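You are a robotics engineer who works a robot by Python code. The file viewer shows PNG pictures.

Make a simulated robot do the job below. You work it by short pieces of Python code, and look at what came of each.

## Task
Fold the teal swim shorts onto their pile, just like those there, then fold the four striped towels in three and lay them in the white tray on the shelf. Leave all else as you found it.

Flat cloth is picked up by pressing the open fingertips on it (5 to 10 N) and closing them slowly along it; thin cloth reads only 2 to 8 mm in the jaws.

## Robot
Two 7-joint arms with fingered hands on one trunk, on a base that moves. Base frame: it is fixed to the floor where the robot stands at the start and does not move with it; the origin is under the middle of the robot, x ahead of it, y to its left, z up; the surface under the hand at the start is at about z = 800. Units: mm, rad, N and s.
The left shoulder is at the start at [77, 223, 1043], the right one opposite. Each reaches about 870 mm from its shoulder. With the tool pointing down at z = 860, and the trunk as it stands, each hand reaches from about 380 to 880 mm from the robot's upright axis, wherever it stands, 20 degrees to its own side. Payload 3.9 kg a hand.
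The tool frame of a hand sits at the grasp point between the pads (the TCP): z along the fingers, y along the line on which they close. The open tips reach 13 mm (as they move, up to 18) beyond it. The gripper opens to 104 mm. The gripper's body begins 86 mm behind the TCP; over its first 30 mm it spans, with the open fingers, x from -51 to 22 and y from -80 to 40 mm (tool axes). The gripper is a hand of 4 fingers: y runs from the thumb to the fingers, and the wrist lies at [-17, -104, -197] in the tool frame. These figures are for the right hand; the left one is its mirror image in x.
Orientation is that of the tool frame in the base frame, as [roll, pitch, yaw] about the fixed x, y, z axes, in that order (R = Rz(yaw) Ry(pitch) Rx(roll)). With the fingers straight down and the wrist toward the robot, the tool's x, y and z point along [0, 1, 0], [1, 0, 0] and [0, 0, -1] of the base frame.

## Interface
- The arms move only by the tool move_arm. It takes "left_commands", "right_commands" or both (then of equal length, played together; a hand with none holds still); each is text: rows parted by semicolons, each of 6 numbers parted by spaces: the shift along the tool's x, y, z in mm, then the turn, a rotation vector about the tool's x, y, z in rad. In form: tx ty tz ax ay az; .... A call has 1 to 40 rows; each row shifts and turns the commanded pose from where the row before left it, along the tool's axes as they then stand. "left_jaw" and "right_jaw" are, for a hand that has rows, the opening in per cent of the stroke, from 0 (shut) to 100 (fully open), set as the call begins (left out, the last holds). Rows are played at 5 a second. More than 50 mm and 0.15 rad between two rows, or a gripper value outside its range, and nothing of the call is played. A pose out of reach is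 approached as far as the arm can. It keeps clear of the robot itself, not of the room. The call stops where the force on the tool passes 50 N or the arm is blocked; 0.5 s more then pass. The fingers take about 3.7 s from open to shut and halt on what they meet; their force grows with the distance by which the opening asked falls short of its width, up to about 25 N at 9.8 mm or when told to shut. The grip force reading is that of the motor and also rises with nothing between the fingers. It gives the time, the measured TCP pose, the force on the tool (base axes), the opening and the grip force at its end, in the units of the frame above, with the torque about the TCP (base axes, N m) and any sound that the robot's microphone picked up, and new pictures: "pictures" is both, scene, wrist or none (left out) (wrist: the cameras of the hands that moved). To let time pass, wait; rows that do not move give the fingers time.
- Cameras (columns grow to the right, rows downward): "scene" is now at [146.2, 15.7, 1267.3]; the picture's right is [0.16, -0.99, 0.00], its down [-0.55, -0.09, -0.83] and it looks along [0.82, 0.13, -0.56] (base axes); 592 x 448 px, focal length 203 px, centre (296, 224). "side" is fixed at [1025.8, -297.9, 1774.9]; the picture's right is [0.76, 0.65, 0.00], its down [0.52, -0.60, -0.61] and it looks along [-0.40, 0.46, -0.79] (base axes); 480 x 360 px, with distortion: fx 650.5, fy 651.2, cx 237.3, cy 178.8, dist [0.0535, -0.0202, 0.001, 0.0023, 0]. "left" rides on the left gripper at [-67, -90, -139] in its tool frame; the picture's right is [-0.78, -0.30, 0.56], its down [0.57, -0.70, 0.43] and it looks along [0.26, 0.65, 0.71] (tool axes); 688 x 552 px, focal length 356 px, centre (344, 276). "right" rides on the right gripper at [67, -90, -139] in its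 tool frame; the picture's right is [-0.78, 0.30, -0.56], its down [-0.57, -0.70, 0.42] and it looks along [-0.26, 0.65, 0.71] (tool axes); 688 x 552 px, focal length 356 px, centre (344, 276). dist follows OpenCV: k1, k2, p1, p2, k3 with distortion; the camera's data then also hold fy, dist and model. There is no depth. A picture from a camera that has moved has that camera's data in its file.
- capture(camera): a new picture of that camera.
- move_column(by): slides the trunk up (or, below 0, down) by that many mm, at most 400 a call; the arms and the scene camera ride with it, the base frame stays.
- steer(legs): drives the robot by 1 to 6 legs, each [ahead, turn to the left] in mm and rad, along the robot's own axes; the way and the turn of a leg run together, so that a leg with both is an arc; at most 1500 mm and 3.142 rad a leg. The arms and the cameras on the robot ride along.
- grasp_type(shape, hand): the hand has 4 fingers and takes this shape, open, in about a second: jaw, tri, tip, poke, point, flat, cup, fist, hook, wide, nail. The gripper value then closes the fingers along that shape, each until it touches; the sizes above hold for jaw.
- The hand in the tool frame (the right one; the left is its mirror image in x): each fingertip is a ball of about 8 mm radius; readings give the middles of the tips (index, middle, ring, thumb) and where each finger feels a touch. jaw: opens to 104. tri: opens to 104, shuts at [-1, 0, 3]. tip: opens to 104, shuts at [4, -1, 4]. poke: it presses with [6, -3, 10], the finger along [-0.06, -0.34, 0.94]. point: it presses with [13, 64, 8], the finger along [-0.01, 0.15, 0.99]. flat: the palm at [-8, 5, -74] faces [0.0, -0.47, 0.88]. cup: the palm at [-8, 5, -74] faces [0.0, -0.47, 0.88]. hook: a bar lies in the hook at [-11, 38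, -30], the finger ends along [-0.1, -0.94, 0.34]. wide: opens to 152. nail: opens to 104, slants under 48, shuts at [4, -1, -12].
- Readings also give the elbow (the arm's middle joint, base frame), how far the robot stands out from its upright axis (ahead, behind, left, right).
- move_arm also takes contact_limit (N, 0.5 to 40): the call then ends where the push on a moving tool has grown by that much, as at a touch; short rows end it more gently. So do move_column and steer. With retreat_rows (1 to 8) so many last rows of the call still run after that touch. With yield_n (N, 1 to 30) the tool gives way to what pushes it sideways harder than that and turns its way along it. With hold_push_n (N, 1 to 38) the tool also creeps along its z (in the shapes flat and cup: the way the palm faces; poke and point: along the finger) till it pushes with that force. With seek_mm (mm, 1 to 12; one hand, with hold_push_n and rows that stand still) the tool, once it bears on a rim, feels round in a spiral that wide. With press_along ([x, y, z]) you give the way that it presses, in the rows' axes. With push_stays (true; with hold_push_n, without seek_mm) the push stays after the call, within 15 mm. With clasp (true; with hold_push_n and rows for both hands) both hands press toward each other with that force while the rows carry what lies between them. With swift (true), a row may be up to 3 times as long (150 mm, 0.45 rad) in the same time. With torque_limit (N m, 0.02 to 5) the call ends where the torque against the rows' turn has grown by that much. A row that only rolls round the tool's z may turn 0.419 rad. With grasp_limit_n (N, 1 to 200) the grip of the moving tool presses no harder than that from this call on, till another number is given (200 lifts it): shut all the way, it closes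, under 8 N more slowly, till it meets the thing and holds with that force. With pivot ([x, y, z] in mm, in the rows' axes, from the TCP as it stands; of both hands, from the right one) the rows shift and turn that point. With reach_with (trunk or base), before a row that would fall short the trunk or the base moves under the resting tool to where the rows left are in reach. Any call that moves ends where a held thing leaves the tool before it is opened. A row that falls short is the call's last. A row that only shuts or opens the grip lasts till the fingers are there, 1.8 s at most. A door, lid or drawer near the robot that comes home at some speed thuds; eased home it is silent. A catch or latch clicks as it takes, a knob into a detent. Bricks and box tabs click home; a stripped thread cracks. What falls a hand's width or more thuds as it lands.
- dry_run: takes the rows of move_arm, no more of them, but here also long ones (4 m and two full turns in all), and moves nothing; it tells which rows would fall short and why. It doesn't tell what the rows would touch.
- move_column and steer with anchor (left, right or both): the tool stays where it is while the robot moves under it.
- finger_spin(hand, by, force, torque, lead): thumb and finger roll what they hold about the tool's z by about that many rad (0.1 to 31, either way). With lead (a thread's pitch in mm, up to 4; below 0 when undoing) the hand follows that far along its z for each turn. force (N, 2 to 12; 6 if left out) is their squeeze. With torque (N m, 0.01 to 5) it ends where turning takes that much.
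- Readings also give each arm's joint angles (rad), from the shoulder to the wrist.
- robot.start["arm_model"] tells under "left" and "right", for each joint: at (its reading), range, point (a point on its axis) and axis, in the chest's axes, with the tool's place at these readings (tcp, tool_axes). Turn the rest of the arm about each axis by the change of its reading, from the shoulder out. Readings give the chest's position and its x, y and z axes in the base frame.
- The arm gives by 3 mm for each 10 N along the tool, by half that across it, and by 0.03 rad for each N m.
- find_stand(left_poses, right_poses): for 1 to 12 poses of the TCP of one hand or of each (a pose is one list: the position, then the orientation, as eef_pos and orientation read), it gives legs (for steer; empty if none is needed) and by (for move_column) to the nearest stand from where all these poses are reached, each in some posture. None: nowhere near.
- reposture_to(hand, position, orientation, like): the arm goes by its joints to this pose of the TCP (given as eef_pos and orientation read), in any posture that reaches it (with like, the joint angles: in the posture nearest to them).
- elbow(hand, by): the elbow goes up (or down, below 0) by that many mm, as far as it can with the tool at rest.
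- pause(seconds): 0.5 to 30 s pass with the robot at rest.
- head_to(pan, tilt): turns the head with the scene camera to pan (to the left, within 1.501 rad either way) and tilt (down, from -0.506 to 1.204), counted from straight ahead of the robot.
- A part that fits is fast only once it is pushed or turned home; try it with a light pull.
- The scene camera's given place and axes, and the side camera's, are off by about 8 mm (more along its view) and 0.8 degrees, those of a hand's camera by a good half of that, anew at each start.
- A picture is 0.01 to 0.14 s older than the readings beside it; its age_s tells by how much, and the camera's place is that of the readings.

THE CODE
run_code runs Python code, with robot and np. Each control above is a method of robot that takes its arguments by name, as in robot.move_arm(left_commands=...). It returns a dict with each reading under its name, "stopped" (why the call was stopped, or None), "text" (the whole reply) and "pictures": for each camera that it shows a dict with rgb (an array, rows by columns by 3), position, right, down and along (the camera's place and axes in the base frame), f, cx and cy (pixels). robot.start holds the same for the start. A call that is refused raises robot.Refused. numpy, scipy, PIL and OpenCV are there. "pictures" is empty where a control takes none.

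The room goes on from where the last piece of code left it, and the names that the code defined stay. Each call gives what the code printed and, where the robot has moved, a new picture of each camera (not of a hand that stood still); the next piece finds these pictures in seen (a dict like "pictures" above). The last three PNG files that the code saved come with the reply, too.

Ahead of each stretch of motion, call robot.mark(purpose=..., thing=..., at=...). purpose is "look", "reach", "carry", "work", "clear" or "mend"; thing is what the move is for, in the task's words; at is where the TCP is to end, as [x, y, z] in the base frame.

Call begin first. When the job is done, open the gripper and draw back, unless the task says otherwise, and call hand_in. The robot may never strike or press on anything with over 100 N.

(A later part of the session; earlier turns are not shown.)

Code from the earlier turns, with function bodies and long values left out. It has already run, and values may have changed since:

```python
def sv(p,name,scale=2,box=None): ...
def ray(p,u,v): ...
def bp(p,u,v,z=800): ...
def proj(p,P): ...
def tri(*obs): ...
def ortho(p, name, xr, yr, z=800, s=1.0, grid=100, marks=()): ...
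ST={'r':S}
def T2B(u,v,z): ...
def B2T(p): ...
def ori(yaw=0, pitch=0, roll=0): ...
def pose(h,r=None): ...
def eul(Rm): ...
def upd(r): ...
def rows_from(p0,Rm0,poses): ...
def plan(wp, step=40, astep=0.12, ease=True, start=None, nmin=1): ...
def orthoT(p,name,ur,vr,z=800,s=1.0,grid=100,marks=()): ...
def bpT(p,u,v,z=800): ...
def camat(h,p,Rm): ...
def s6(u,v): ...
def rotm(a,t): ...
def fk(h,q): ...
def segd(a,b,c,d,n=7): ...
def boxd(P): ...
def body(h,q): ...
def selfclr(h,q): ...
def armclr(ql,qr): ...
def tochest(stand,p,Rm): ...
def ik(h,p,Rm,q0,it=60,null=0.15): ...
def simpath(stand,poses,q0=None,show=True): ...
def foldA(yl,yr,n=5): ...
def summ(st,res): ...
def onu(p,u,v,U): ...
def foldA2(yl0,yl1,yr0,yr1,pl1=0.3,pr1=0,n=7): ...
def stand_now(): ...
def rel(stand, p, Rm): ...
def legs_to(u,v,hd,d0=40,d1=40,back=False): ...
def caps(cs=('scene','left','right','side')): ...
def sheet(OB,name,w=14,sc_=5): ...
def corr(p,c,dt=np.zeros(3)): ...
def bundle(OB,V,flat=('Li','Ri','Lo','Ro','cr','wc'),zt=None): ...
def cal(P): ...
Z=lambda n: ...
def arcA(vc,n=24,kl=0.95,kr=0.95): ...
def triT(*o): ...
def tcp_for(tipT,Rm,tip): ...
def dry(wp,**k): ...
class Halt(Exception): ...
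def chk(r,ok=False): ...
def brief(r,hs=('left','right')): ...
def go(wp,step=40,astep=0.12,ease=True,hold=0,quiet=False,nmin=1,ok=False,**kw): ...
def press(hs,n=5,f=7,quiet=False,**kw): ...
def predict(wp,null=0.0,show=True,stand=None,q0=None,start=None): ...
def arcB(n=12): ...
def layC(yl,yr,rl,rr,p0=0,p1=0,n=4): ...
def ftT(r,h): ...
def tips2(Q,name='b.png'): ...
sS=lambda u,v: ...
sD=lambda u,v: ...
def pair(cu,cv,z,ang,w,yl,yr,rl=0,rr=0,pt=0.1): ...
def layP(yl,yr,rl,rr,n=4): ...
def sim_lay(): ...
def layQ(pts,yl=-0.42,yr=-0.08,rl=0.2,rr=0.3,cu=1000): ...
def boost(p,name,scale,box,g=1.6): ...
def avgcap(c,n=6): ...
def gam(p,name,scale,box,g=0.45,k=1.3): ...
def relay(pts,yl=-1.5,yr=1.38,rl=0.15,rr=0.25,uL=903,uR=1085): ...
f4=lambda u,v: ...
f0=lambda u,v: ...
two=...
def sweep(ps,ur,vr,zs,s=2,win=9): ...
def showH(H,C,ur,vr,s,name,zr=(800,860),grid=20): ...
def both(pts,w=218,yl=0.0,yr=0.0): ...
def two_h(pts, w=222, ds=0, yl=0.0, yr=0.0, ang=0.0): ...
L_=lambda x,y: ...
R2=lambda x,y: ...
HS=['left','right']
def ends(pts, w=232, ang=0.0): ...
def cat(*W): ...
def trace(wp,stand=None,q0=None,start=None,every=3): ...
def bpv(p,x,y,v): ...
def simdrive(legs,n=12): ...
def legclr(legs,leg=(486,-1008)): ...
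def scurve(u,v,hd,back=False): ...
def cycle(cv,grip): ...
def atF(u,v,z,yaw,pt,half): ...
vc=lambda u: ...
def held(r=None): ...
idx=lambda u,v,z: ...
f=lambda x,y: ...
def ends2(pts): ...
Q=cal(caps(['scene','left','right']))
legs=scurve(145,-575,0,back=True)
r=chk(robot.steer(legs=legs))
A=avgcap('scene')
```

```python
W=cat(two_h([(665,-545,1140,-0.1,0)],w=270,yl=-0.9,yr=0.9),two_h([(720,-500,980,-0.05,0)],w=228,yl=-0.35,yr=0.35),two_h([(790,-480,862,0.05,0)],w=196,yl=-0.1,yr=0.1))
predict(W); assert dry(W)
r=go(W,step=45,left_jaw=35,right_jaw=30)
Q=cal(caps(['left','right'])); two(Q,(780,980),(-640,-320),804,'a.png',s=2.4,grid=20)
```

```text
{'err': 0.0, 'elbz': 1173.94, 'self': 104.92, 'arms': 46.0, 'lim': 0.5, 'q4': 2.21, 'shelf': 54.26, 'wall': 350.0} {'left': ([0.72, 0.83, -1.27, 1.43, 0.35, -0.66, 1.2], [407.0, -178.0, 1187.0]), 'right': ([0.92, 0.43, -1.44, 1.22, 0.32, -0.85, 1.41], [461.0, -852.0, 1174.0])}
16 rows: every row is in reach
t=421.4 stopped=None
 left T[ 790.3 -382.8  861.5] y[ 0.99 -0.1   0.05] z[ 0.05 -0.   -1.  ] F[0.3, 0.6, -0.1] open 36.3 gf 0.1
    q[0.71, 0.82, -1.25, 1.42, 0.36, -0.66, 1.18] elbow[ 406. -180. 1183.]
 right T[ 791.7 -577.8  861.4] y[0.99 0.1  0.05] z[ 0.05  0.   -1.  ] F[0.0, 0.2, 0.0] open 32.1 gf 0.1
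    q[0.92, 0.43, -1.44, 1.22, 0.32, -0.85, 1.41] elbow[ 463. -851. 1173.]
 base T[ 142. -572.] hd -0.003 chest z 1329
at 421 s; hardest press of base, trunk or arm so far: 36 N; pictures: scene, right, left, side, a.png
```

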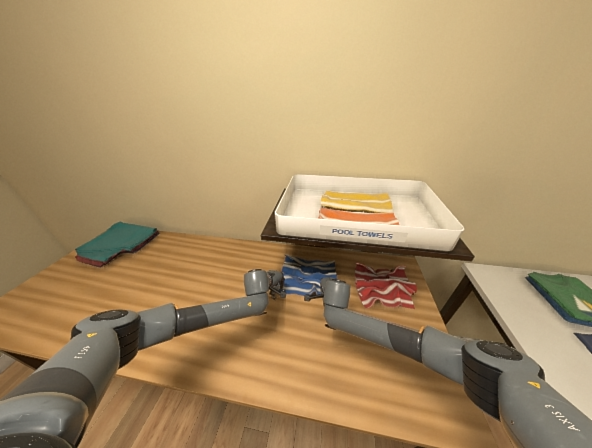

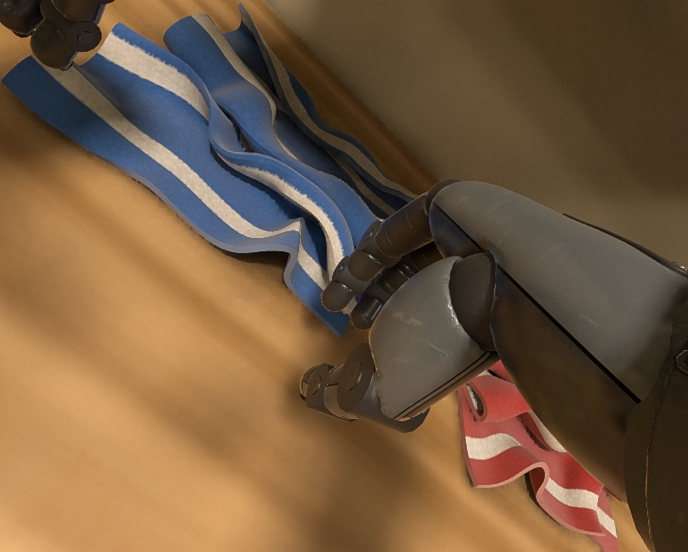

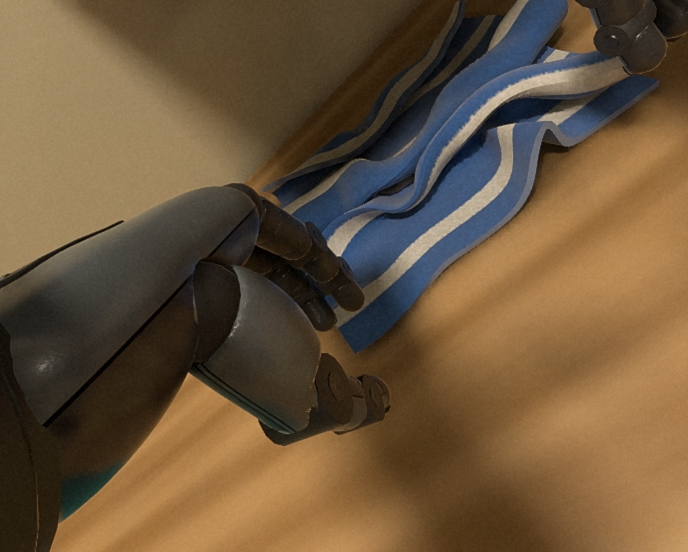

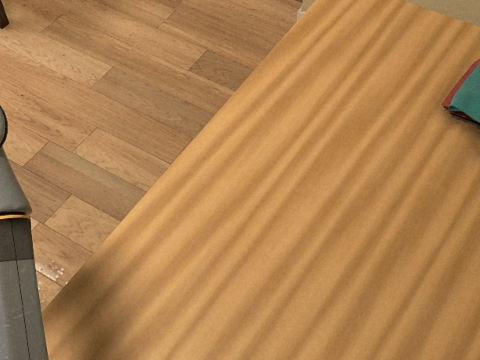

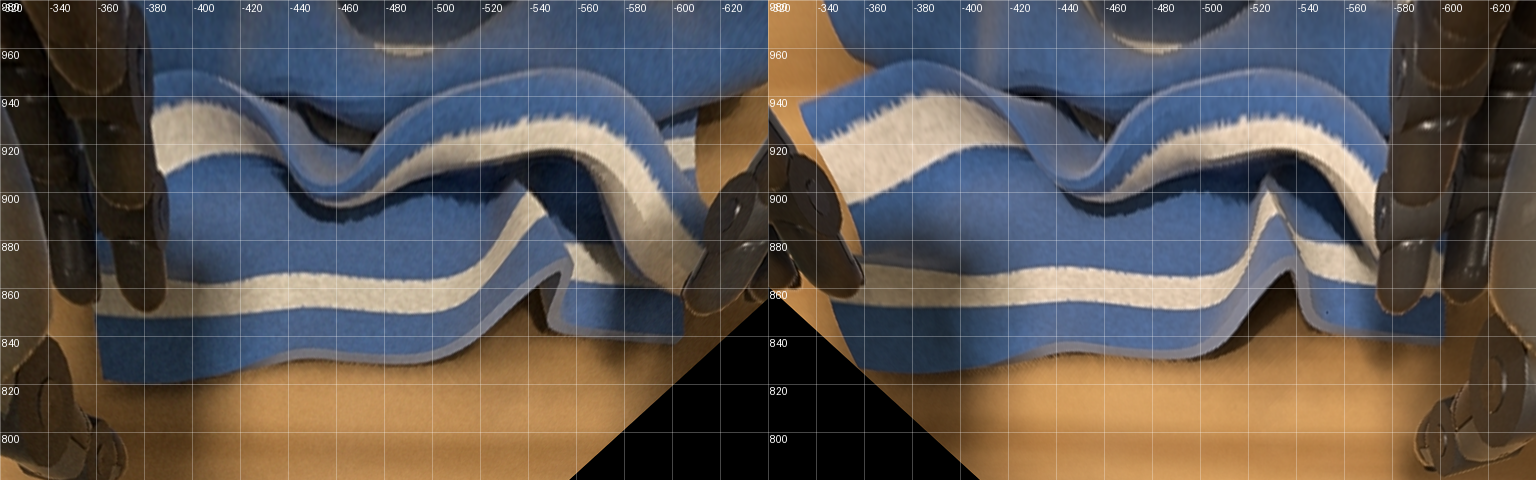

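```python
gam(Q['left'],'a.png',5.5,(440,0,688,200),g=0.55,k=1.5)
gam(Q['right'],'b.png',6,(200,140,410,350),g=0.55,k=1.4)
print(triT((Q['left'],657,82),(Q['right'],343,335)))
print(triT((Q['left'],545,122),(Q['right'],293,250)))
print(triT((Q['left'],566,143),(Q['right'],285,282)))
print(triT((Q['left'],357,352),(Q['right'],2,80)))
```

```text
[ 838. -602.  806.] [array([-0.6, -0.6]), array([-0.4,  0.5])]
[ 838.47136603 -601.69291062  805.7572037 ]
[ 840. -536.  838.] [array([0.1, 0.1]), array([ 0.1, -0.1])]
[ 840.15312884 -535.78837955  837.54106641]
[ 842. -547.  809.] [array([1.3, 1.3]), array([ 1. , -1.3])]
[ 841.92406569 -546.65543839  808.56139092]
[ 816. -369.  816.] [array([-2.1, -3. ]), array([-3.9,  2.8])]
[ 816.1217429  -369.08060268  816.15872737]
at 421 s; hardest press of base, trunk or arm so far: 36 N; pictures: a.png, b.png
```

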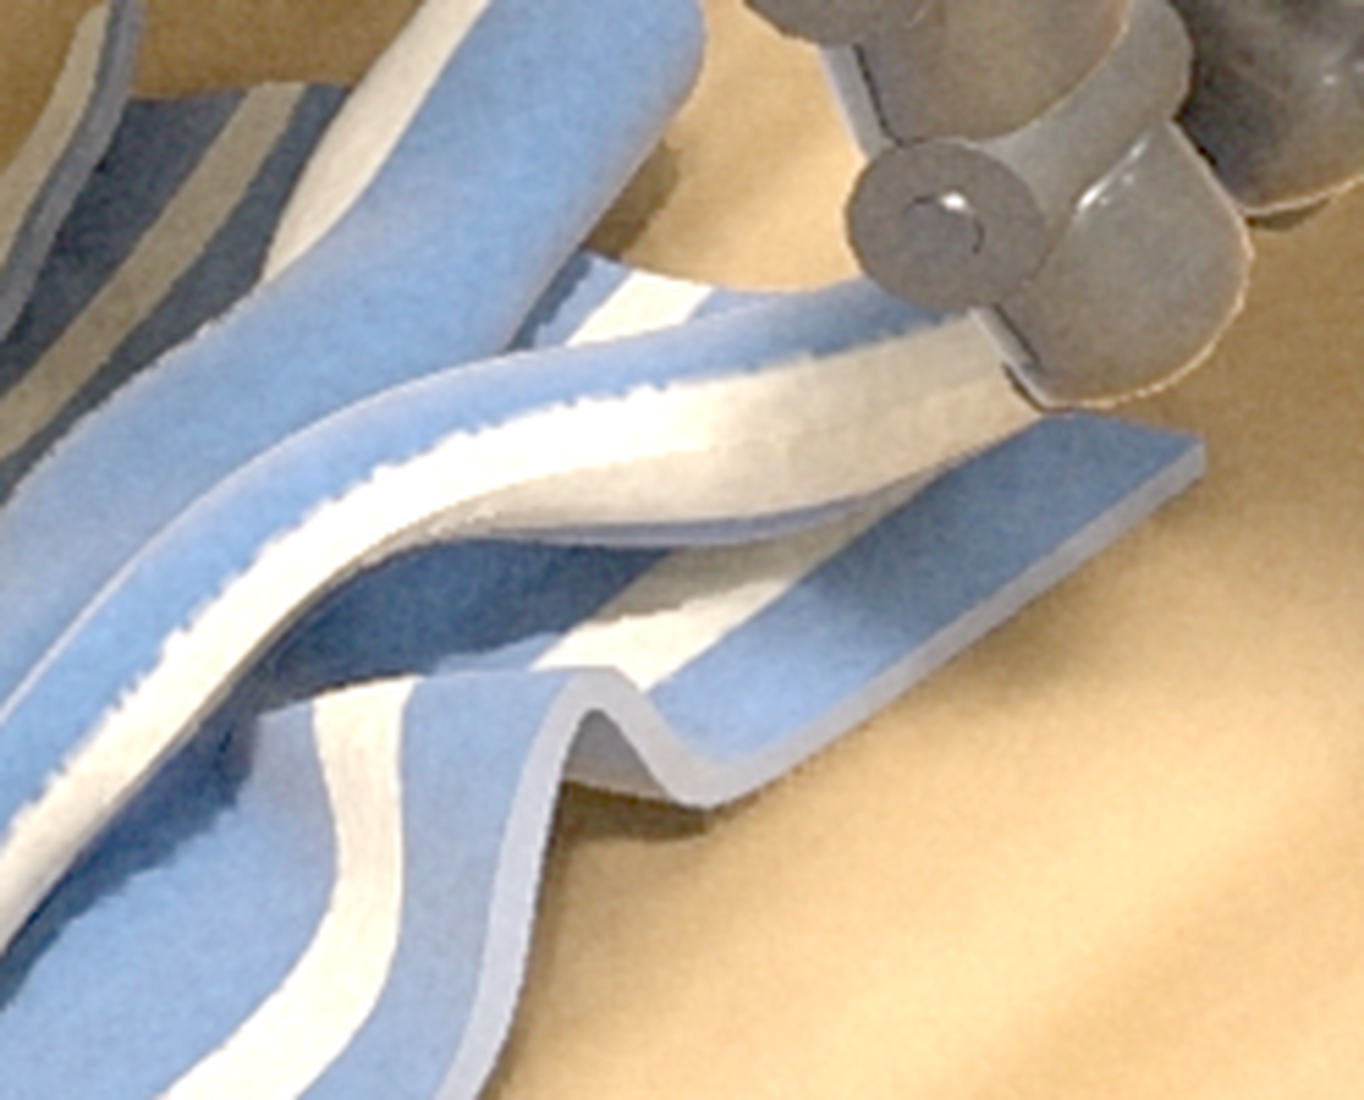

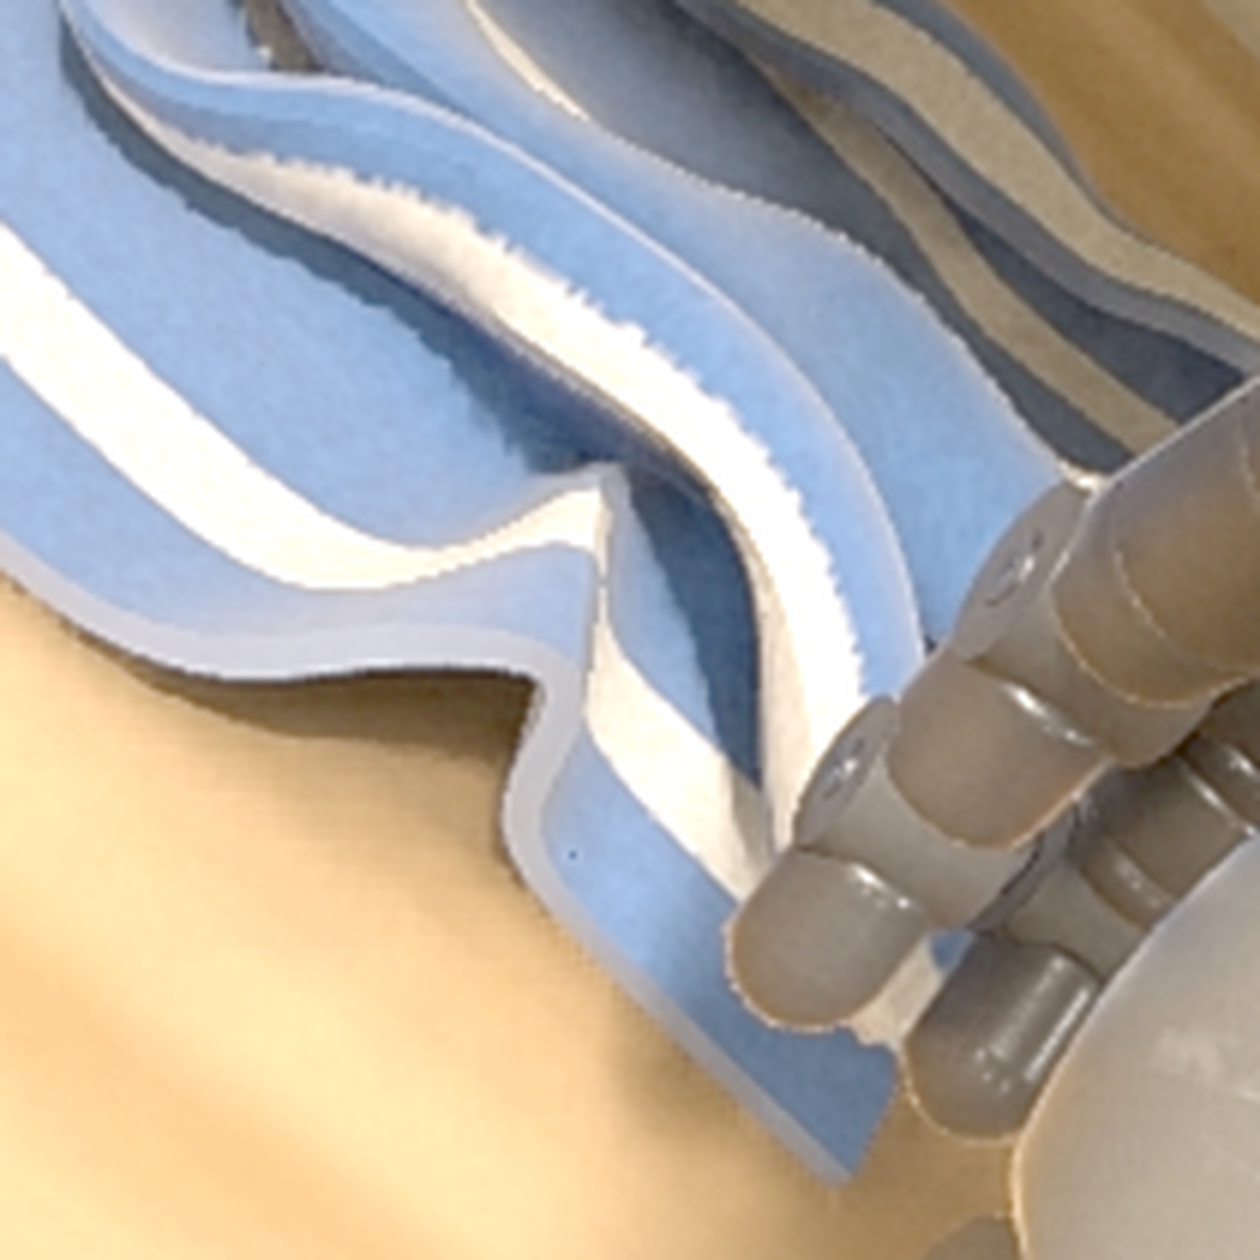

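```python
L=[(T2B(812,-386,845),ori(-0.08,0.05)),(T2B(828,-388,832),ori(-0.08,0.05)),(T2B(838,-388,824),ori(-0.08,0.05))]
R_=[atF(832,-572,828,0.08,0.05,24),atF(846,-572,818.5,0.08,0.05,24),atF(879,-572,818,0.08,0.05,24)]
W={'left':L,'right':R_}; predict(W); assert dry(W)
r=go(W,step=12)
Q=cal(caps(['left','right'])); tips2(Q,'b.png'); gam(Q['left'],'a.png',4,(400,60,688,300),g=0.55,k=1.5)
```

```text
{'err': 0.02, 'elbz': 1162.19, 'self': 48.01, 'arms': 31.71, 'lim': 0.39, 'q4': 1.35, 'shelf': 61.89, 'wall': 285.11} {'left': ([0.79, 0.6, -1.29, 1.03, 0.43, -0.53, 1.11], [436.0, -239.0, 1167.0]), 'right': ([1.01, -0.01, -1.52, 0.39, 0.6, -0.5, 1.19], [456.0, -724.0, 1171.0])}
4 rows: every row is in reach
t=423.6 stopped=None
 left T[ 839.1 -388.1  824.4] y[ 1.   -0.07  0.05] z[ 0.05 -0.01 -1.  ] F[0.7, 0.6, 0.0] open 36.3 gf 0.1
    q[0.78, 0.59, -1.27, 1.03, 0.42, -0.53, 1.11] elbow[ 434. -240. 1165.]
 right T[ 855.  -574.5  820.5] y[1.   0.08 0.05] z[ 0.05  0.   -1.  ] F[-0.3, 0.3, -0.1] open 31.9 gf 0.1
    q[1.0, 0.01, -1.49, 0.42, 0.57, -0.51, 1.19] elbow[ 458. -730. 1170.]
 base T[ 142. -572.] hd -0.001 chest z 1329
at 424 s; hardest press of base, trunk or arm so far: 36 N; pictures: scene, right, left, side, b.png, a.png
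```

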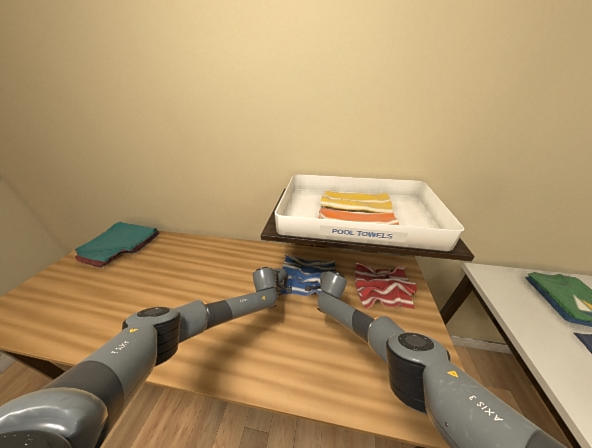

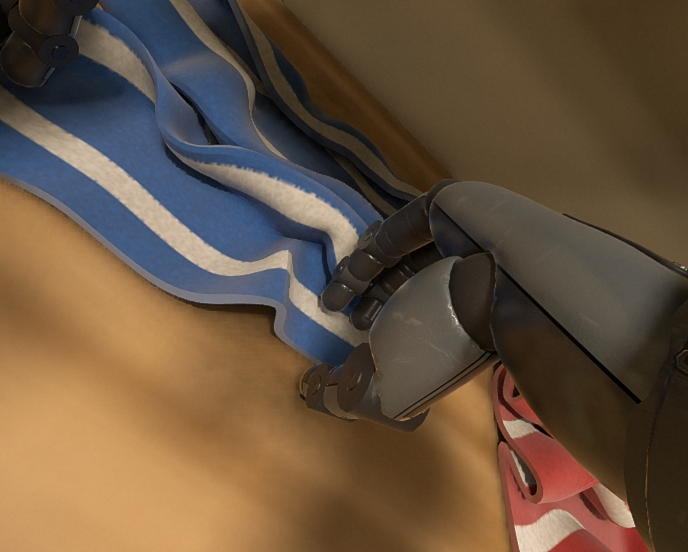

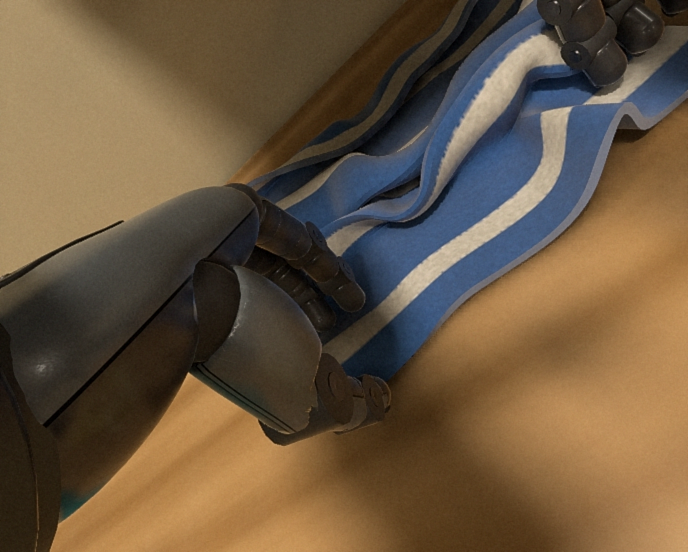

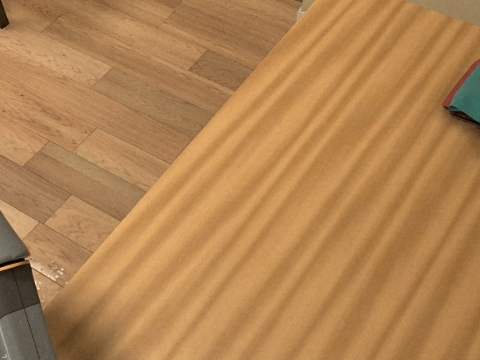

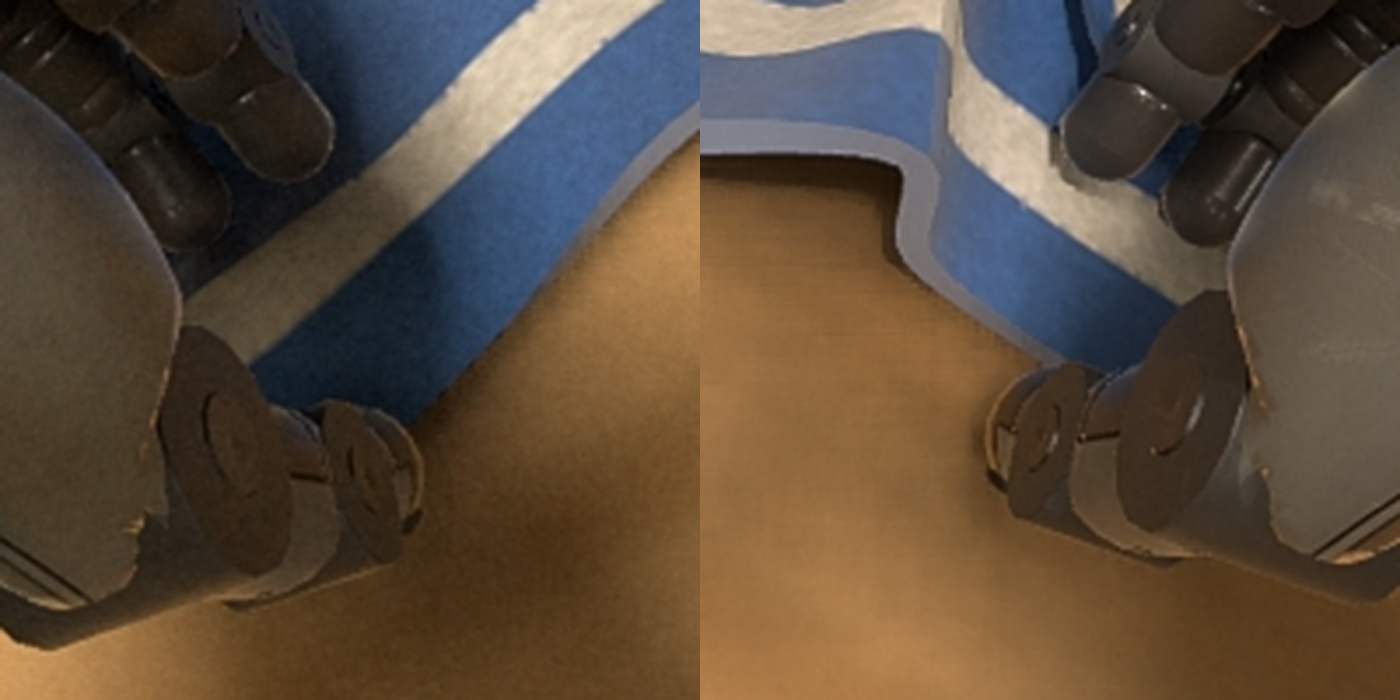

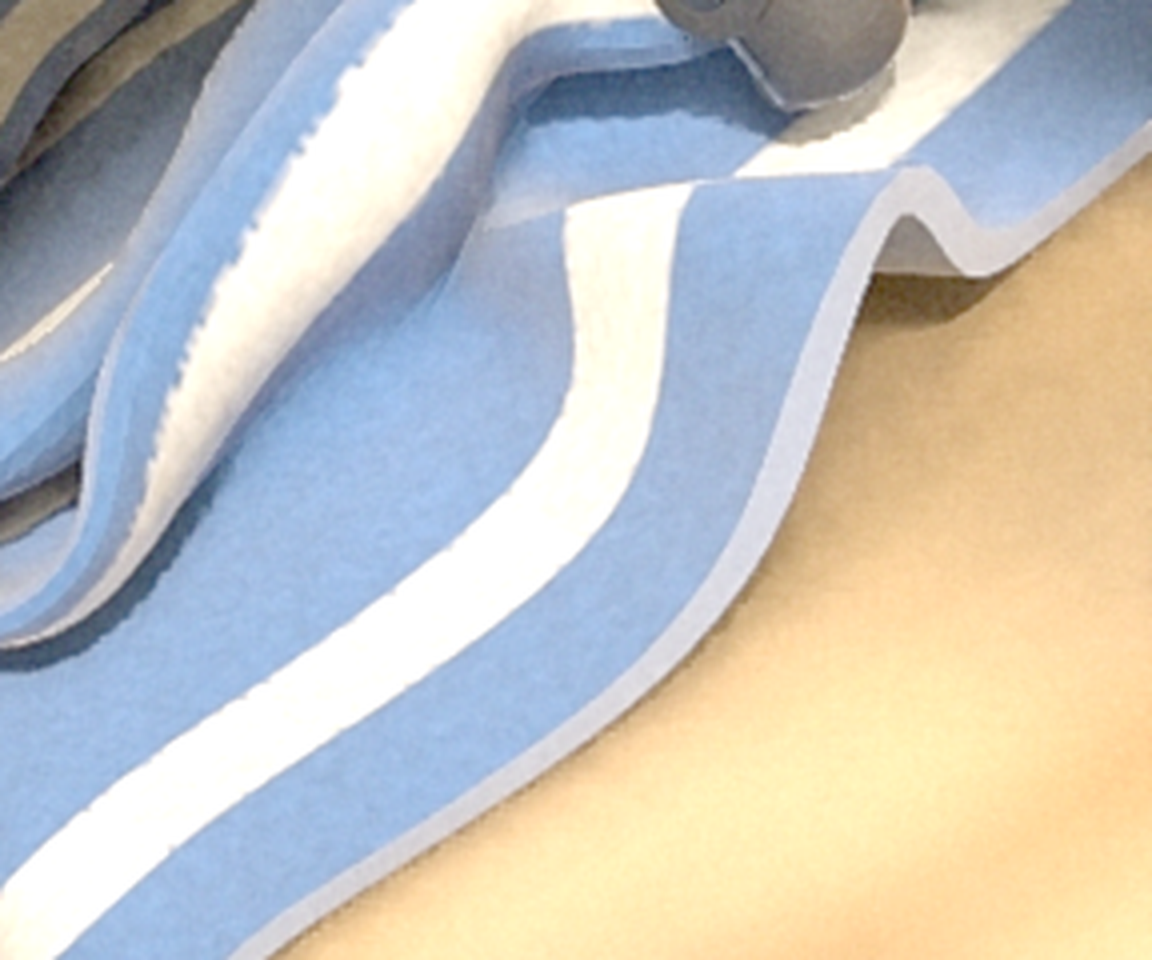

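```python
print(np.round(bpT(Q['right'],318,364,804)),np.round(bpT(Q['left'],390,380,804)))
for h in HS:
    p,Rm=pose(h); print(h,[B2T(p+Rm@np.array(t)).round() .tolist() for t in ST['r'][h+'_fingertips']])
r=press(HS,5,7)
print({k:v for k,v in r.items() if 'touch' in k})
Q=cal(caps(['left','right'])); tips2(Q,'b.png')
```

```text
[ 847. -577.  804.] [ 820. -394.  804.]
left [[865.0, -400.0, 822.0], [866.0, -379.0, 822.0], [868.0, -359.0, 826.0], [812.0, -386.0, 821.0]]
right [[877.0, -563.0, 818.0], [879.0, -583.0, 819.0], [880.0, -604.0, 821.0], [831.0, -577.0, 816.0]]
t=425.3 stopped=None
 left T[ 838.9 -387.6  816.4] y[ 1.   -0.07  0.06] z[ 0.06 -0.   -1.  ] F[0.4, 1.2, 6.4] open 36.1 gf 0.1
    q[0.78, 0.58, -1.27, 1.0, 0.42, -0.52, 1.1] elbow[ 435. -245. 1158.]
 right T[ 856.  -574.2  815.1] y[1.   0.07 0.05] z[ 0.05  0.   -1.  ] F[-1.3, 0.1, 6.5] open 31.4 gf 0.1
    q[1.02, -0.07, -1.58, 0.28, 0.69, -0.46, 1.16] elbow[ 452. -708. 1166.]
 base T[ 142. -572.] hd -0.001 chest z 1324
   left_mean force : [0.5, 0.74, 3.03]
   left_touch : [None, None, None, [-3.9, -30.6, 12.5]]
   right_mean force : [-0.28, 0.25, 3.0]
   right_touch : [None, None, None, [4.5, -28.0, 12.9]]
{'left_touch': [None, None, None, [-3.9, -30.6, 12.5]], 'right_touch': [None, None, None, [4.5, -28.0, 12.9]]}
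at 425 s; hardest press of base, trunk or arm so far: 36 N; pictures: scene, right, left, side, b.png
```

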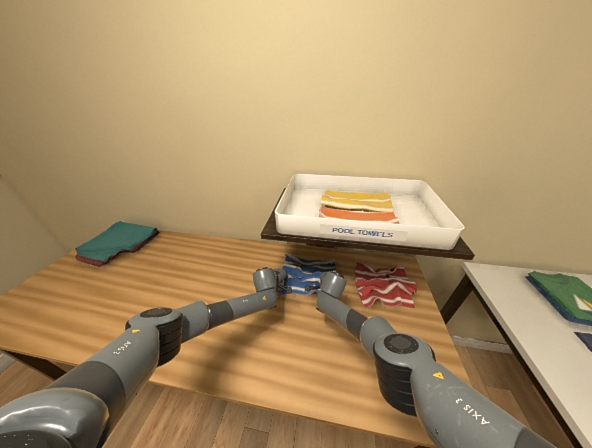

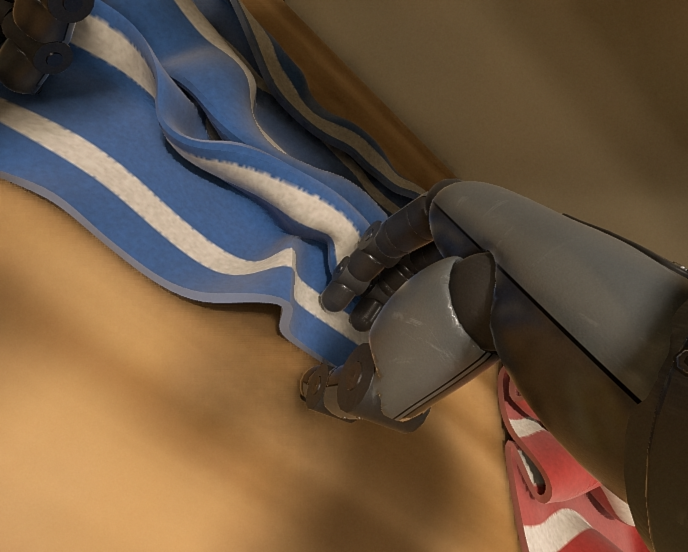

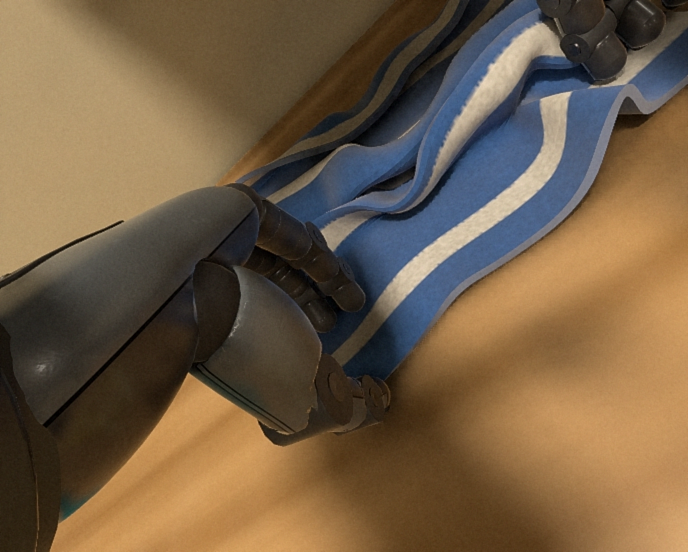

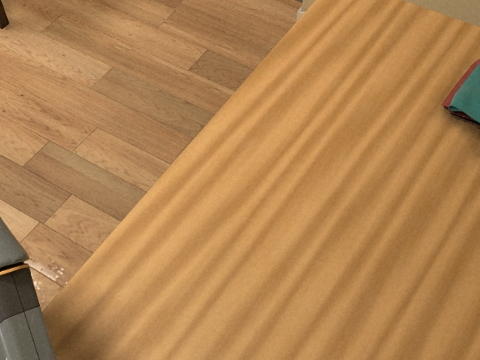

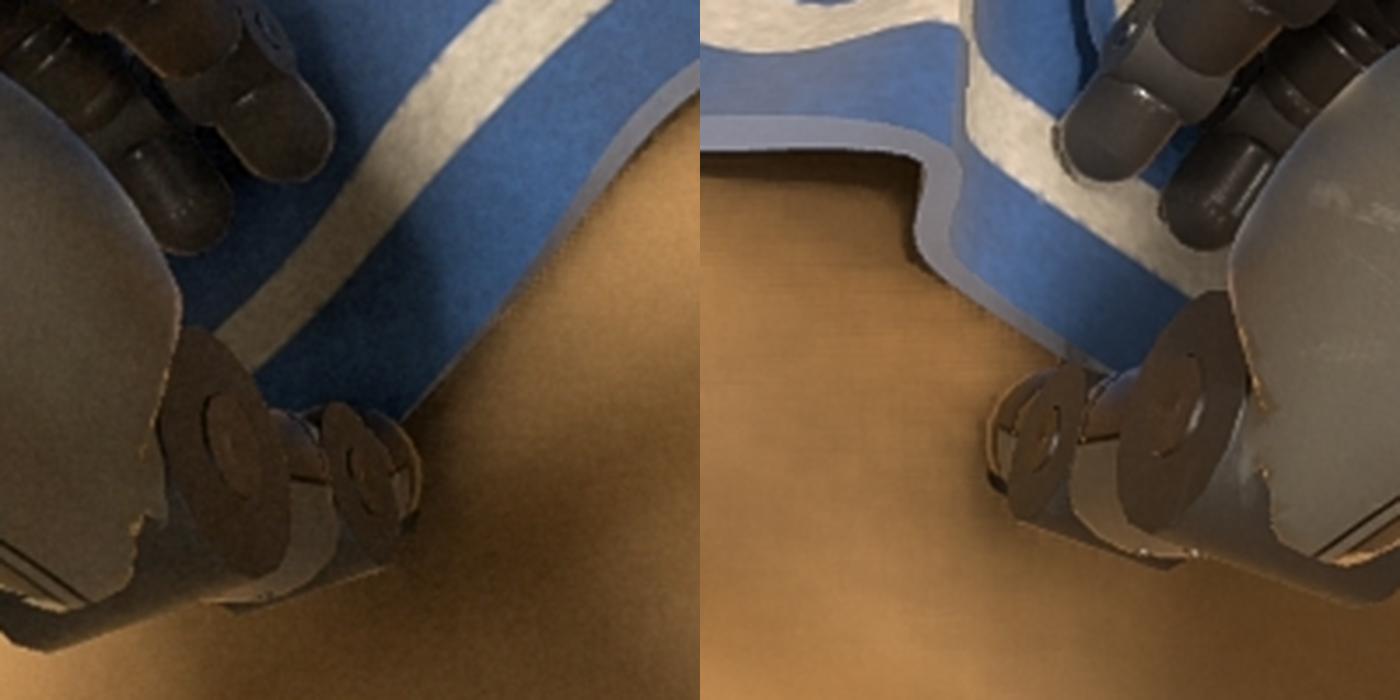

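```python
r=press(HS,8,7,left_jaw=0,right_jaw=0); print(held())
Q=cal(caps(['left','right'])); tips2(Q,'b.png')
```

```text
t=428.9 stopped=None
 left T[ 839.3 -388.   817.1] y[ 1.   -0.07  0.06] z[ 0.06 -0.   -1.  ] F[0.4, 0.6, 7.6] open 0.0 gf 24.5
    q[0.78, 0.57, -1.28, 0.99, 0.41, -0.51, 1.11] elbow[ 435. -246. 1160.]
 right T[ 856.6 -573.9  815.7] y[1.   0.07 0.05] z[ 0.05  0.01 -1.  ] F[0.9, -0.1, 6.3] open 0.0 gf 25.2
    q[1.1, -0.05, -2.04, 0.33, 1.04, -0.4, 1.32] elbow[ 460. -713. 1176.]
 base T[ 142. -572.] hd -0.001 chest z 1327
   left_mean force : [0.6, 0.27, 7.4]
   right_mean force : [0.27, 0.68, 6.76]
{'left': 14.5, 'right': 5.1}
at 429 s; hardest press of base, trunk or arm so far: 36 N; pictures: scene, right, left, side, b.png
```

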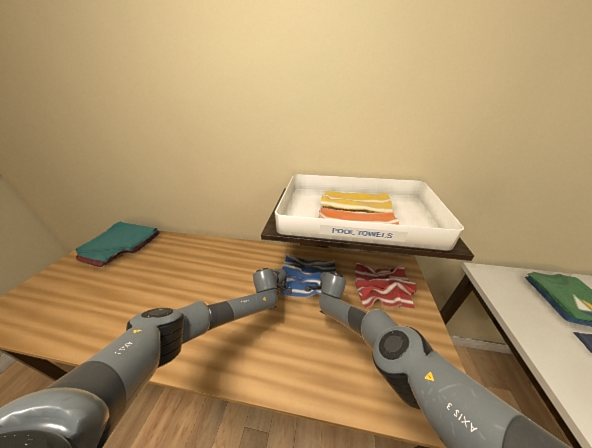

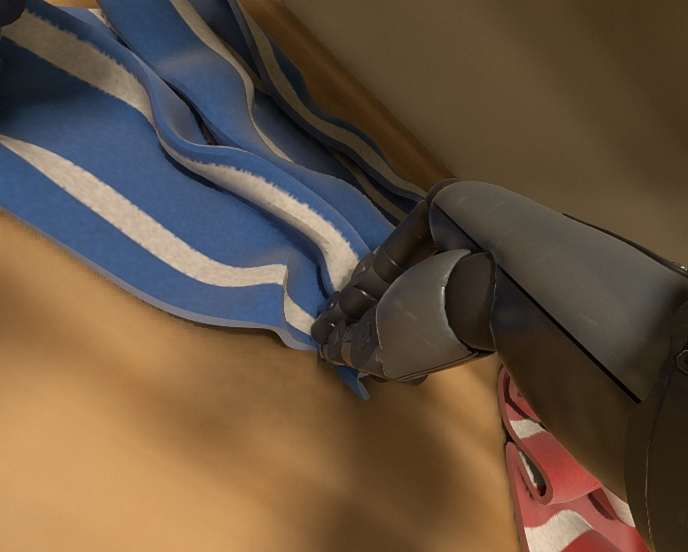

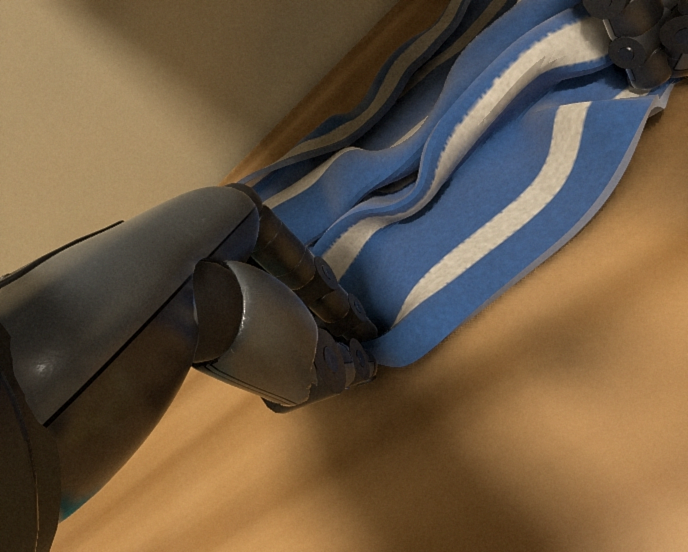

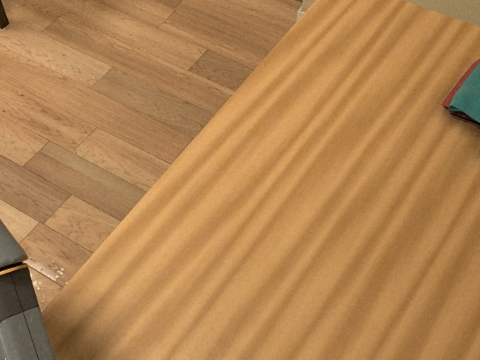

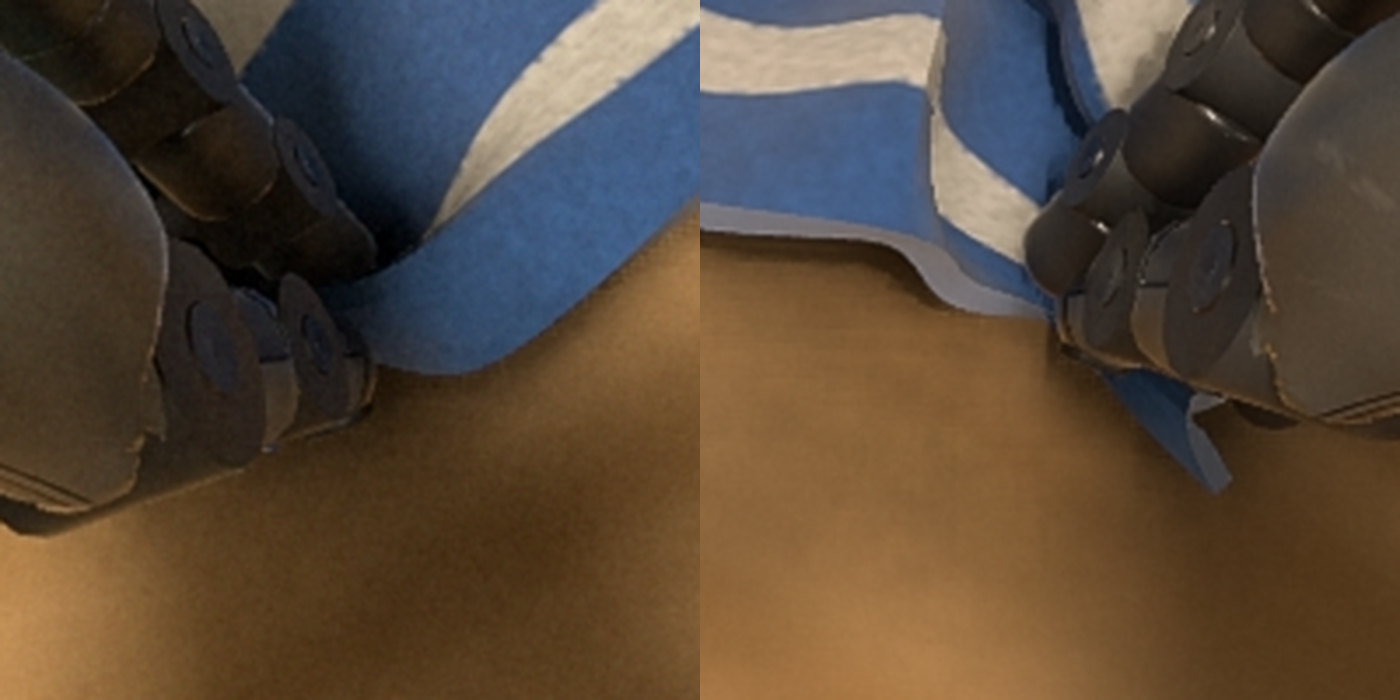

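```python
robot.mark(purpose='mend',thing='blue striped towel',at=T2B(672,-594,816).round().tolist())
W={'left':[(T2B(780,-383,817),ori(-0.06,0.055)),(T2B(662,-379,817),ori(-0.05,0.055))],'right':[(T2B(790,-584,815.7),ori(0.06,0.05)),(T2B(668,-592,815.7),ori(0.05,0.05))]}
predict(W); assert dry(W)
r=go(W,step=16,hold_push_n=6); print(held())
Q=cal(caps(['scene','left','right'])); two(Q,(620,900),(-660,-320),804,'a.png',s=2.2,grid=20); tips2(Q,'b.png')
```

```text
{'err': 0.0, 'elbz': 1151.56, 'self': 74.32, 'arms': 36.43, 'lim': 0.58, 'q4': 1.72, 'shelf': 75.93, 'wall': 302.06} {'left': ([0.36, 0.93, -1.17, 1.72, -0.05, -0.77, 1.43], [318.0, -140.0, 1153.0]), 'right': ([0.89, 0.59, -1.72, 1.57, 0.09, -1.01, 1.85], [446.0, -899.0, 1175.0])}
6 rows: every row is in reach
t=431.9 stopped=None
 left T[ 664.5 -379.   816.9] y[ 1.   -0.06  0.05] z[ 0.05 -0.01 -1.  ] F[2.8, -0.5, 7.6] open 0.0 gf 25.4
    q[0.32, 0.9, -1.12, 1.7, -0.04, -0.75, 1.36] elbow[ 312. -145. 1147.]
 right T[ 666.7 -593.7  816.4] y[1.   0.05 0.05] z[ 0.05  0.   -1.  ] F[1.9, 1.3, 7.4] open 0.0 gf 25.1
    q[0.96, 0.59, -1.81, 1.58, 0.12, -0.99, 1.93] elbow[ 460. -897. 1192.]
 base T[ 142. -572.] hd -0.003 chest z 1330
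{'left': 14.8, 'right': 5.1}
at 432 s; hardest press of base, trunk or arm so far: 36 N; pictures: scene, right, left, side, a.png, b.png
```

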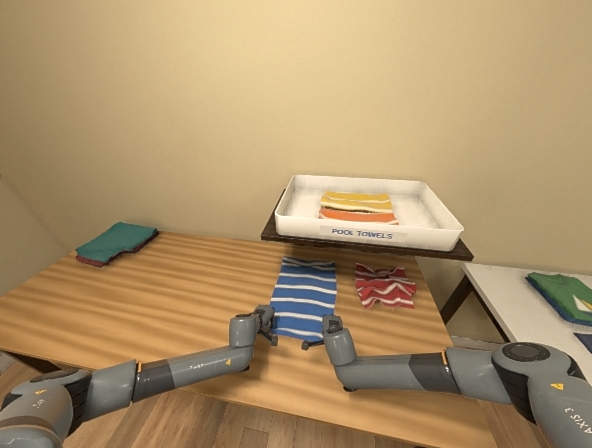

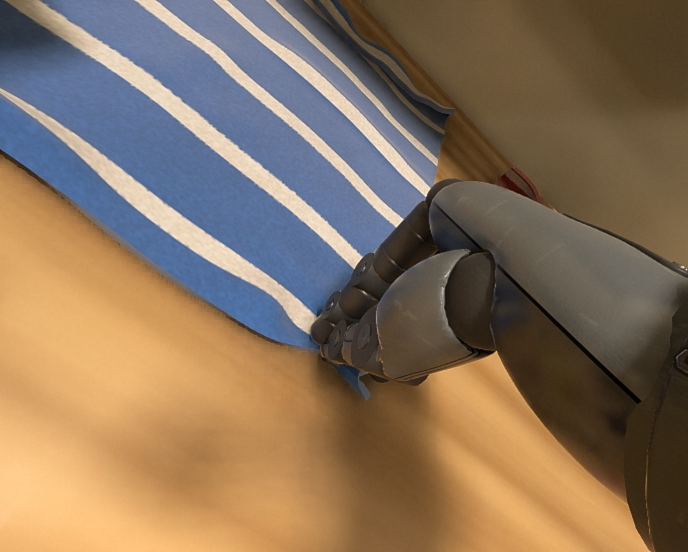

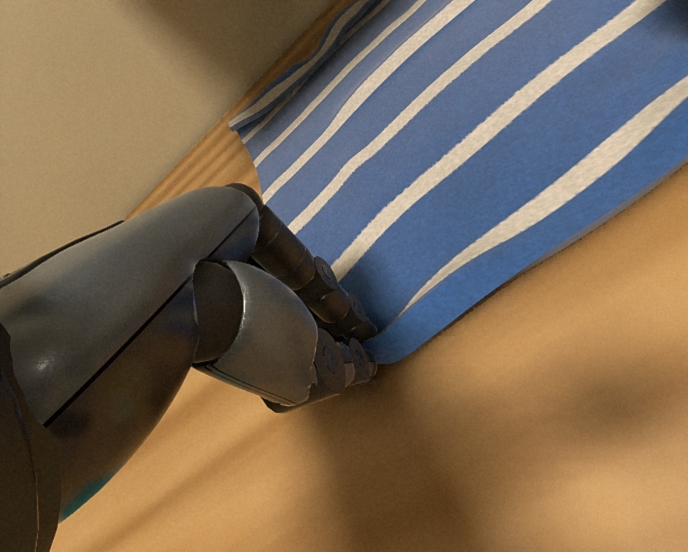

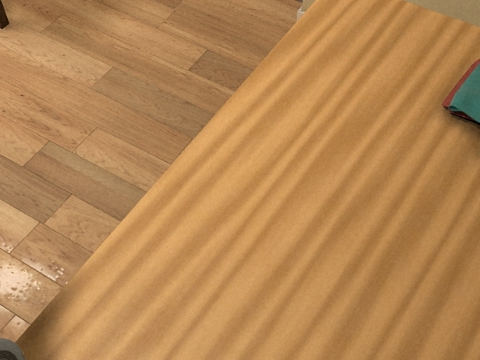

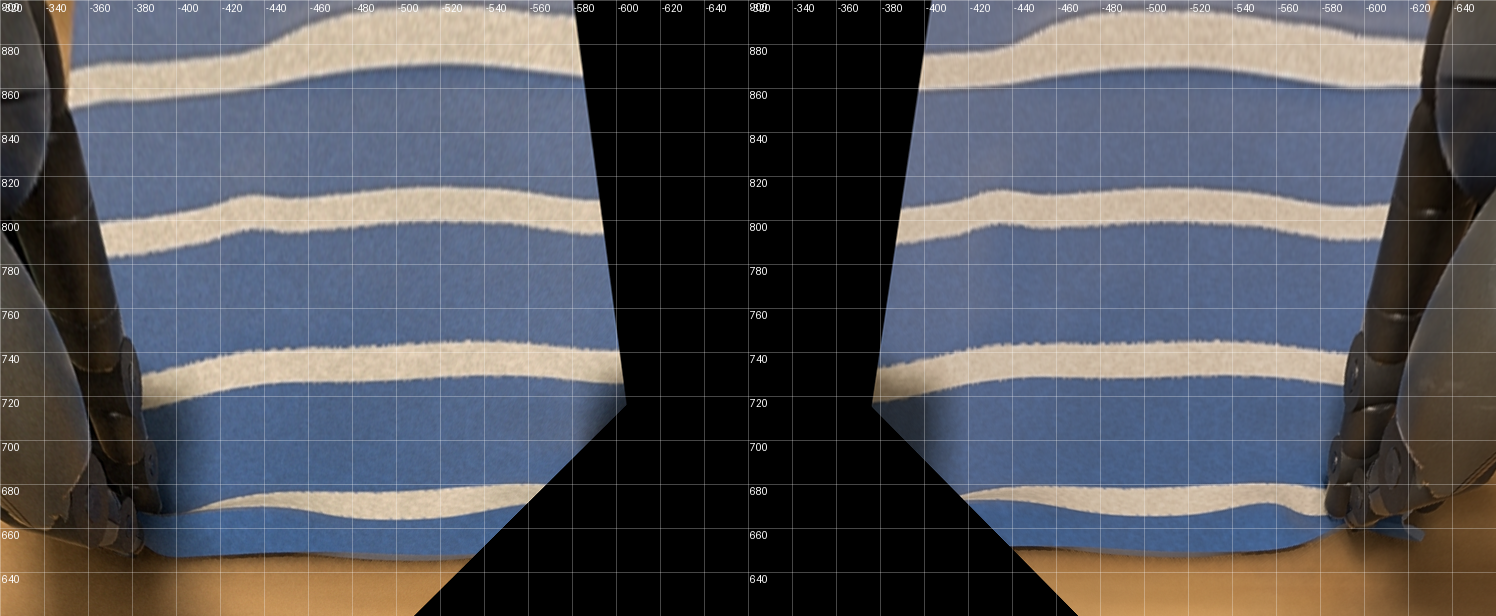

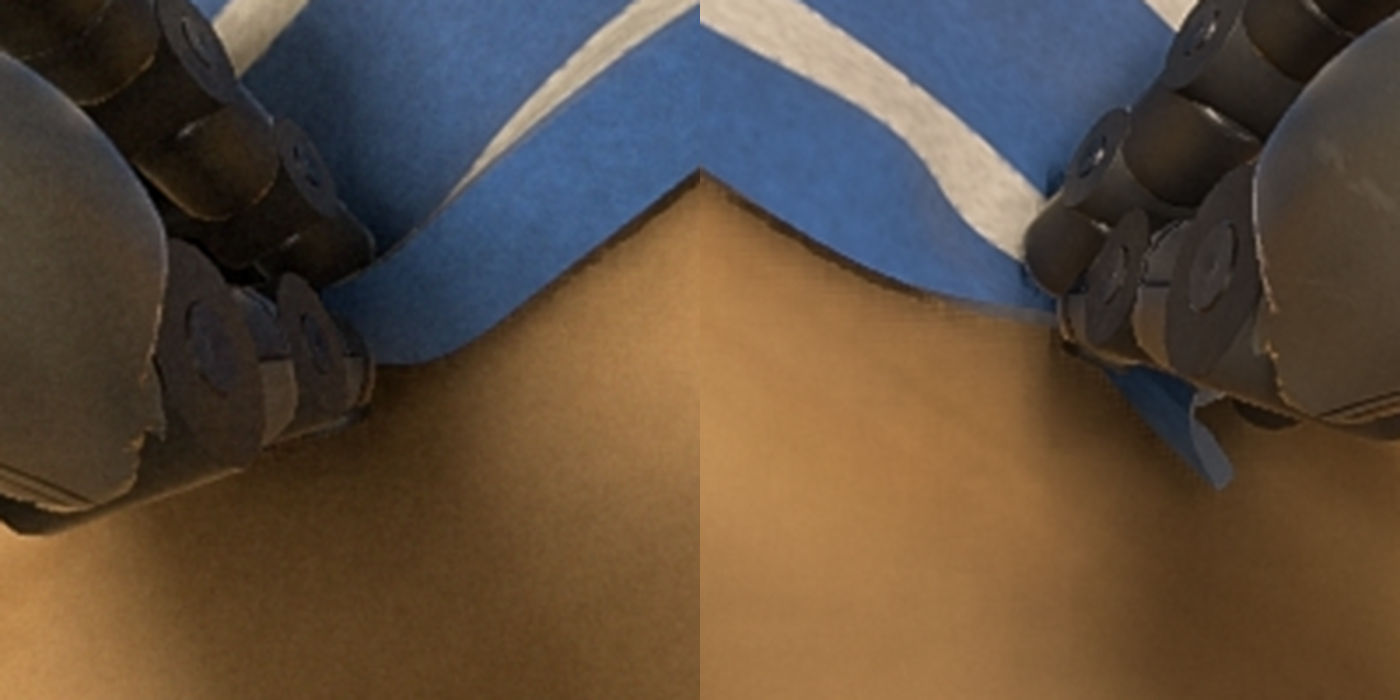

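```python
W={'right':[(T2B(667,-593,829),ori(0.05,0.05))]}
r=go(W,hold=5,ease=False,right_jaw=36,ok=True)
Q=cal(caps(['scene','left','right'])); two(Q,(620,760),(-660,-480),804,'a.png',s=5,grid=10,cs=('right',)); tips2(Q,'b.png'); print(held())
gam(avgcap('scene'),'c.png',9,(260,245,360,350),g=0.7,k=1.2)
```

```text
t=433.3 stopped=None
 right T[ 667.1 -593.   826.5] y[1.   0.05 0.05] z[ 0.05  0.   -1.  ] F[-0.2, 0.2, -0.2] open 37.7 gf 0.0
    q[0.96, 0.61, -1.79, 1.61, 0.13, -1.0, 1.91] elbow[ 460. -901. 1195.]
 base T[ 142. -572.] hd -0.003 chest z 1330
   left_mean force : [2.31, -0.28, 8.0]
   right_mean force : [-0.11, 0.11, -0.04]
{'left': 14.8, 'right': 55.3}
at 433 s; hardest press of base, trunk or arm so far: 36 N; pictures: scene, right, side, a.png, b.png, c.png
```

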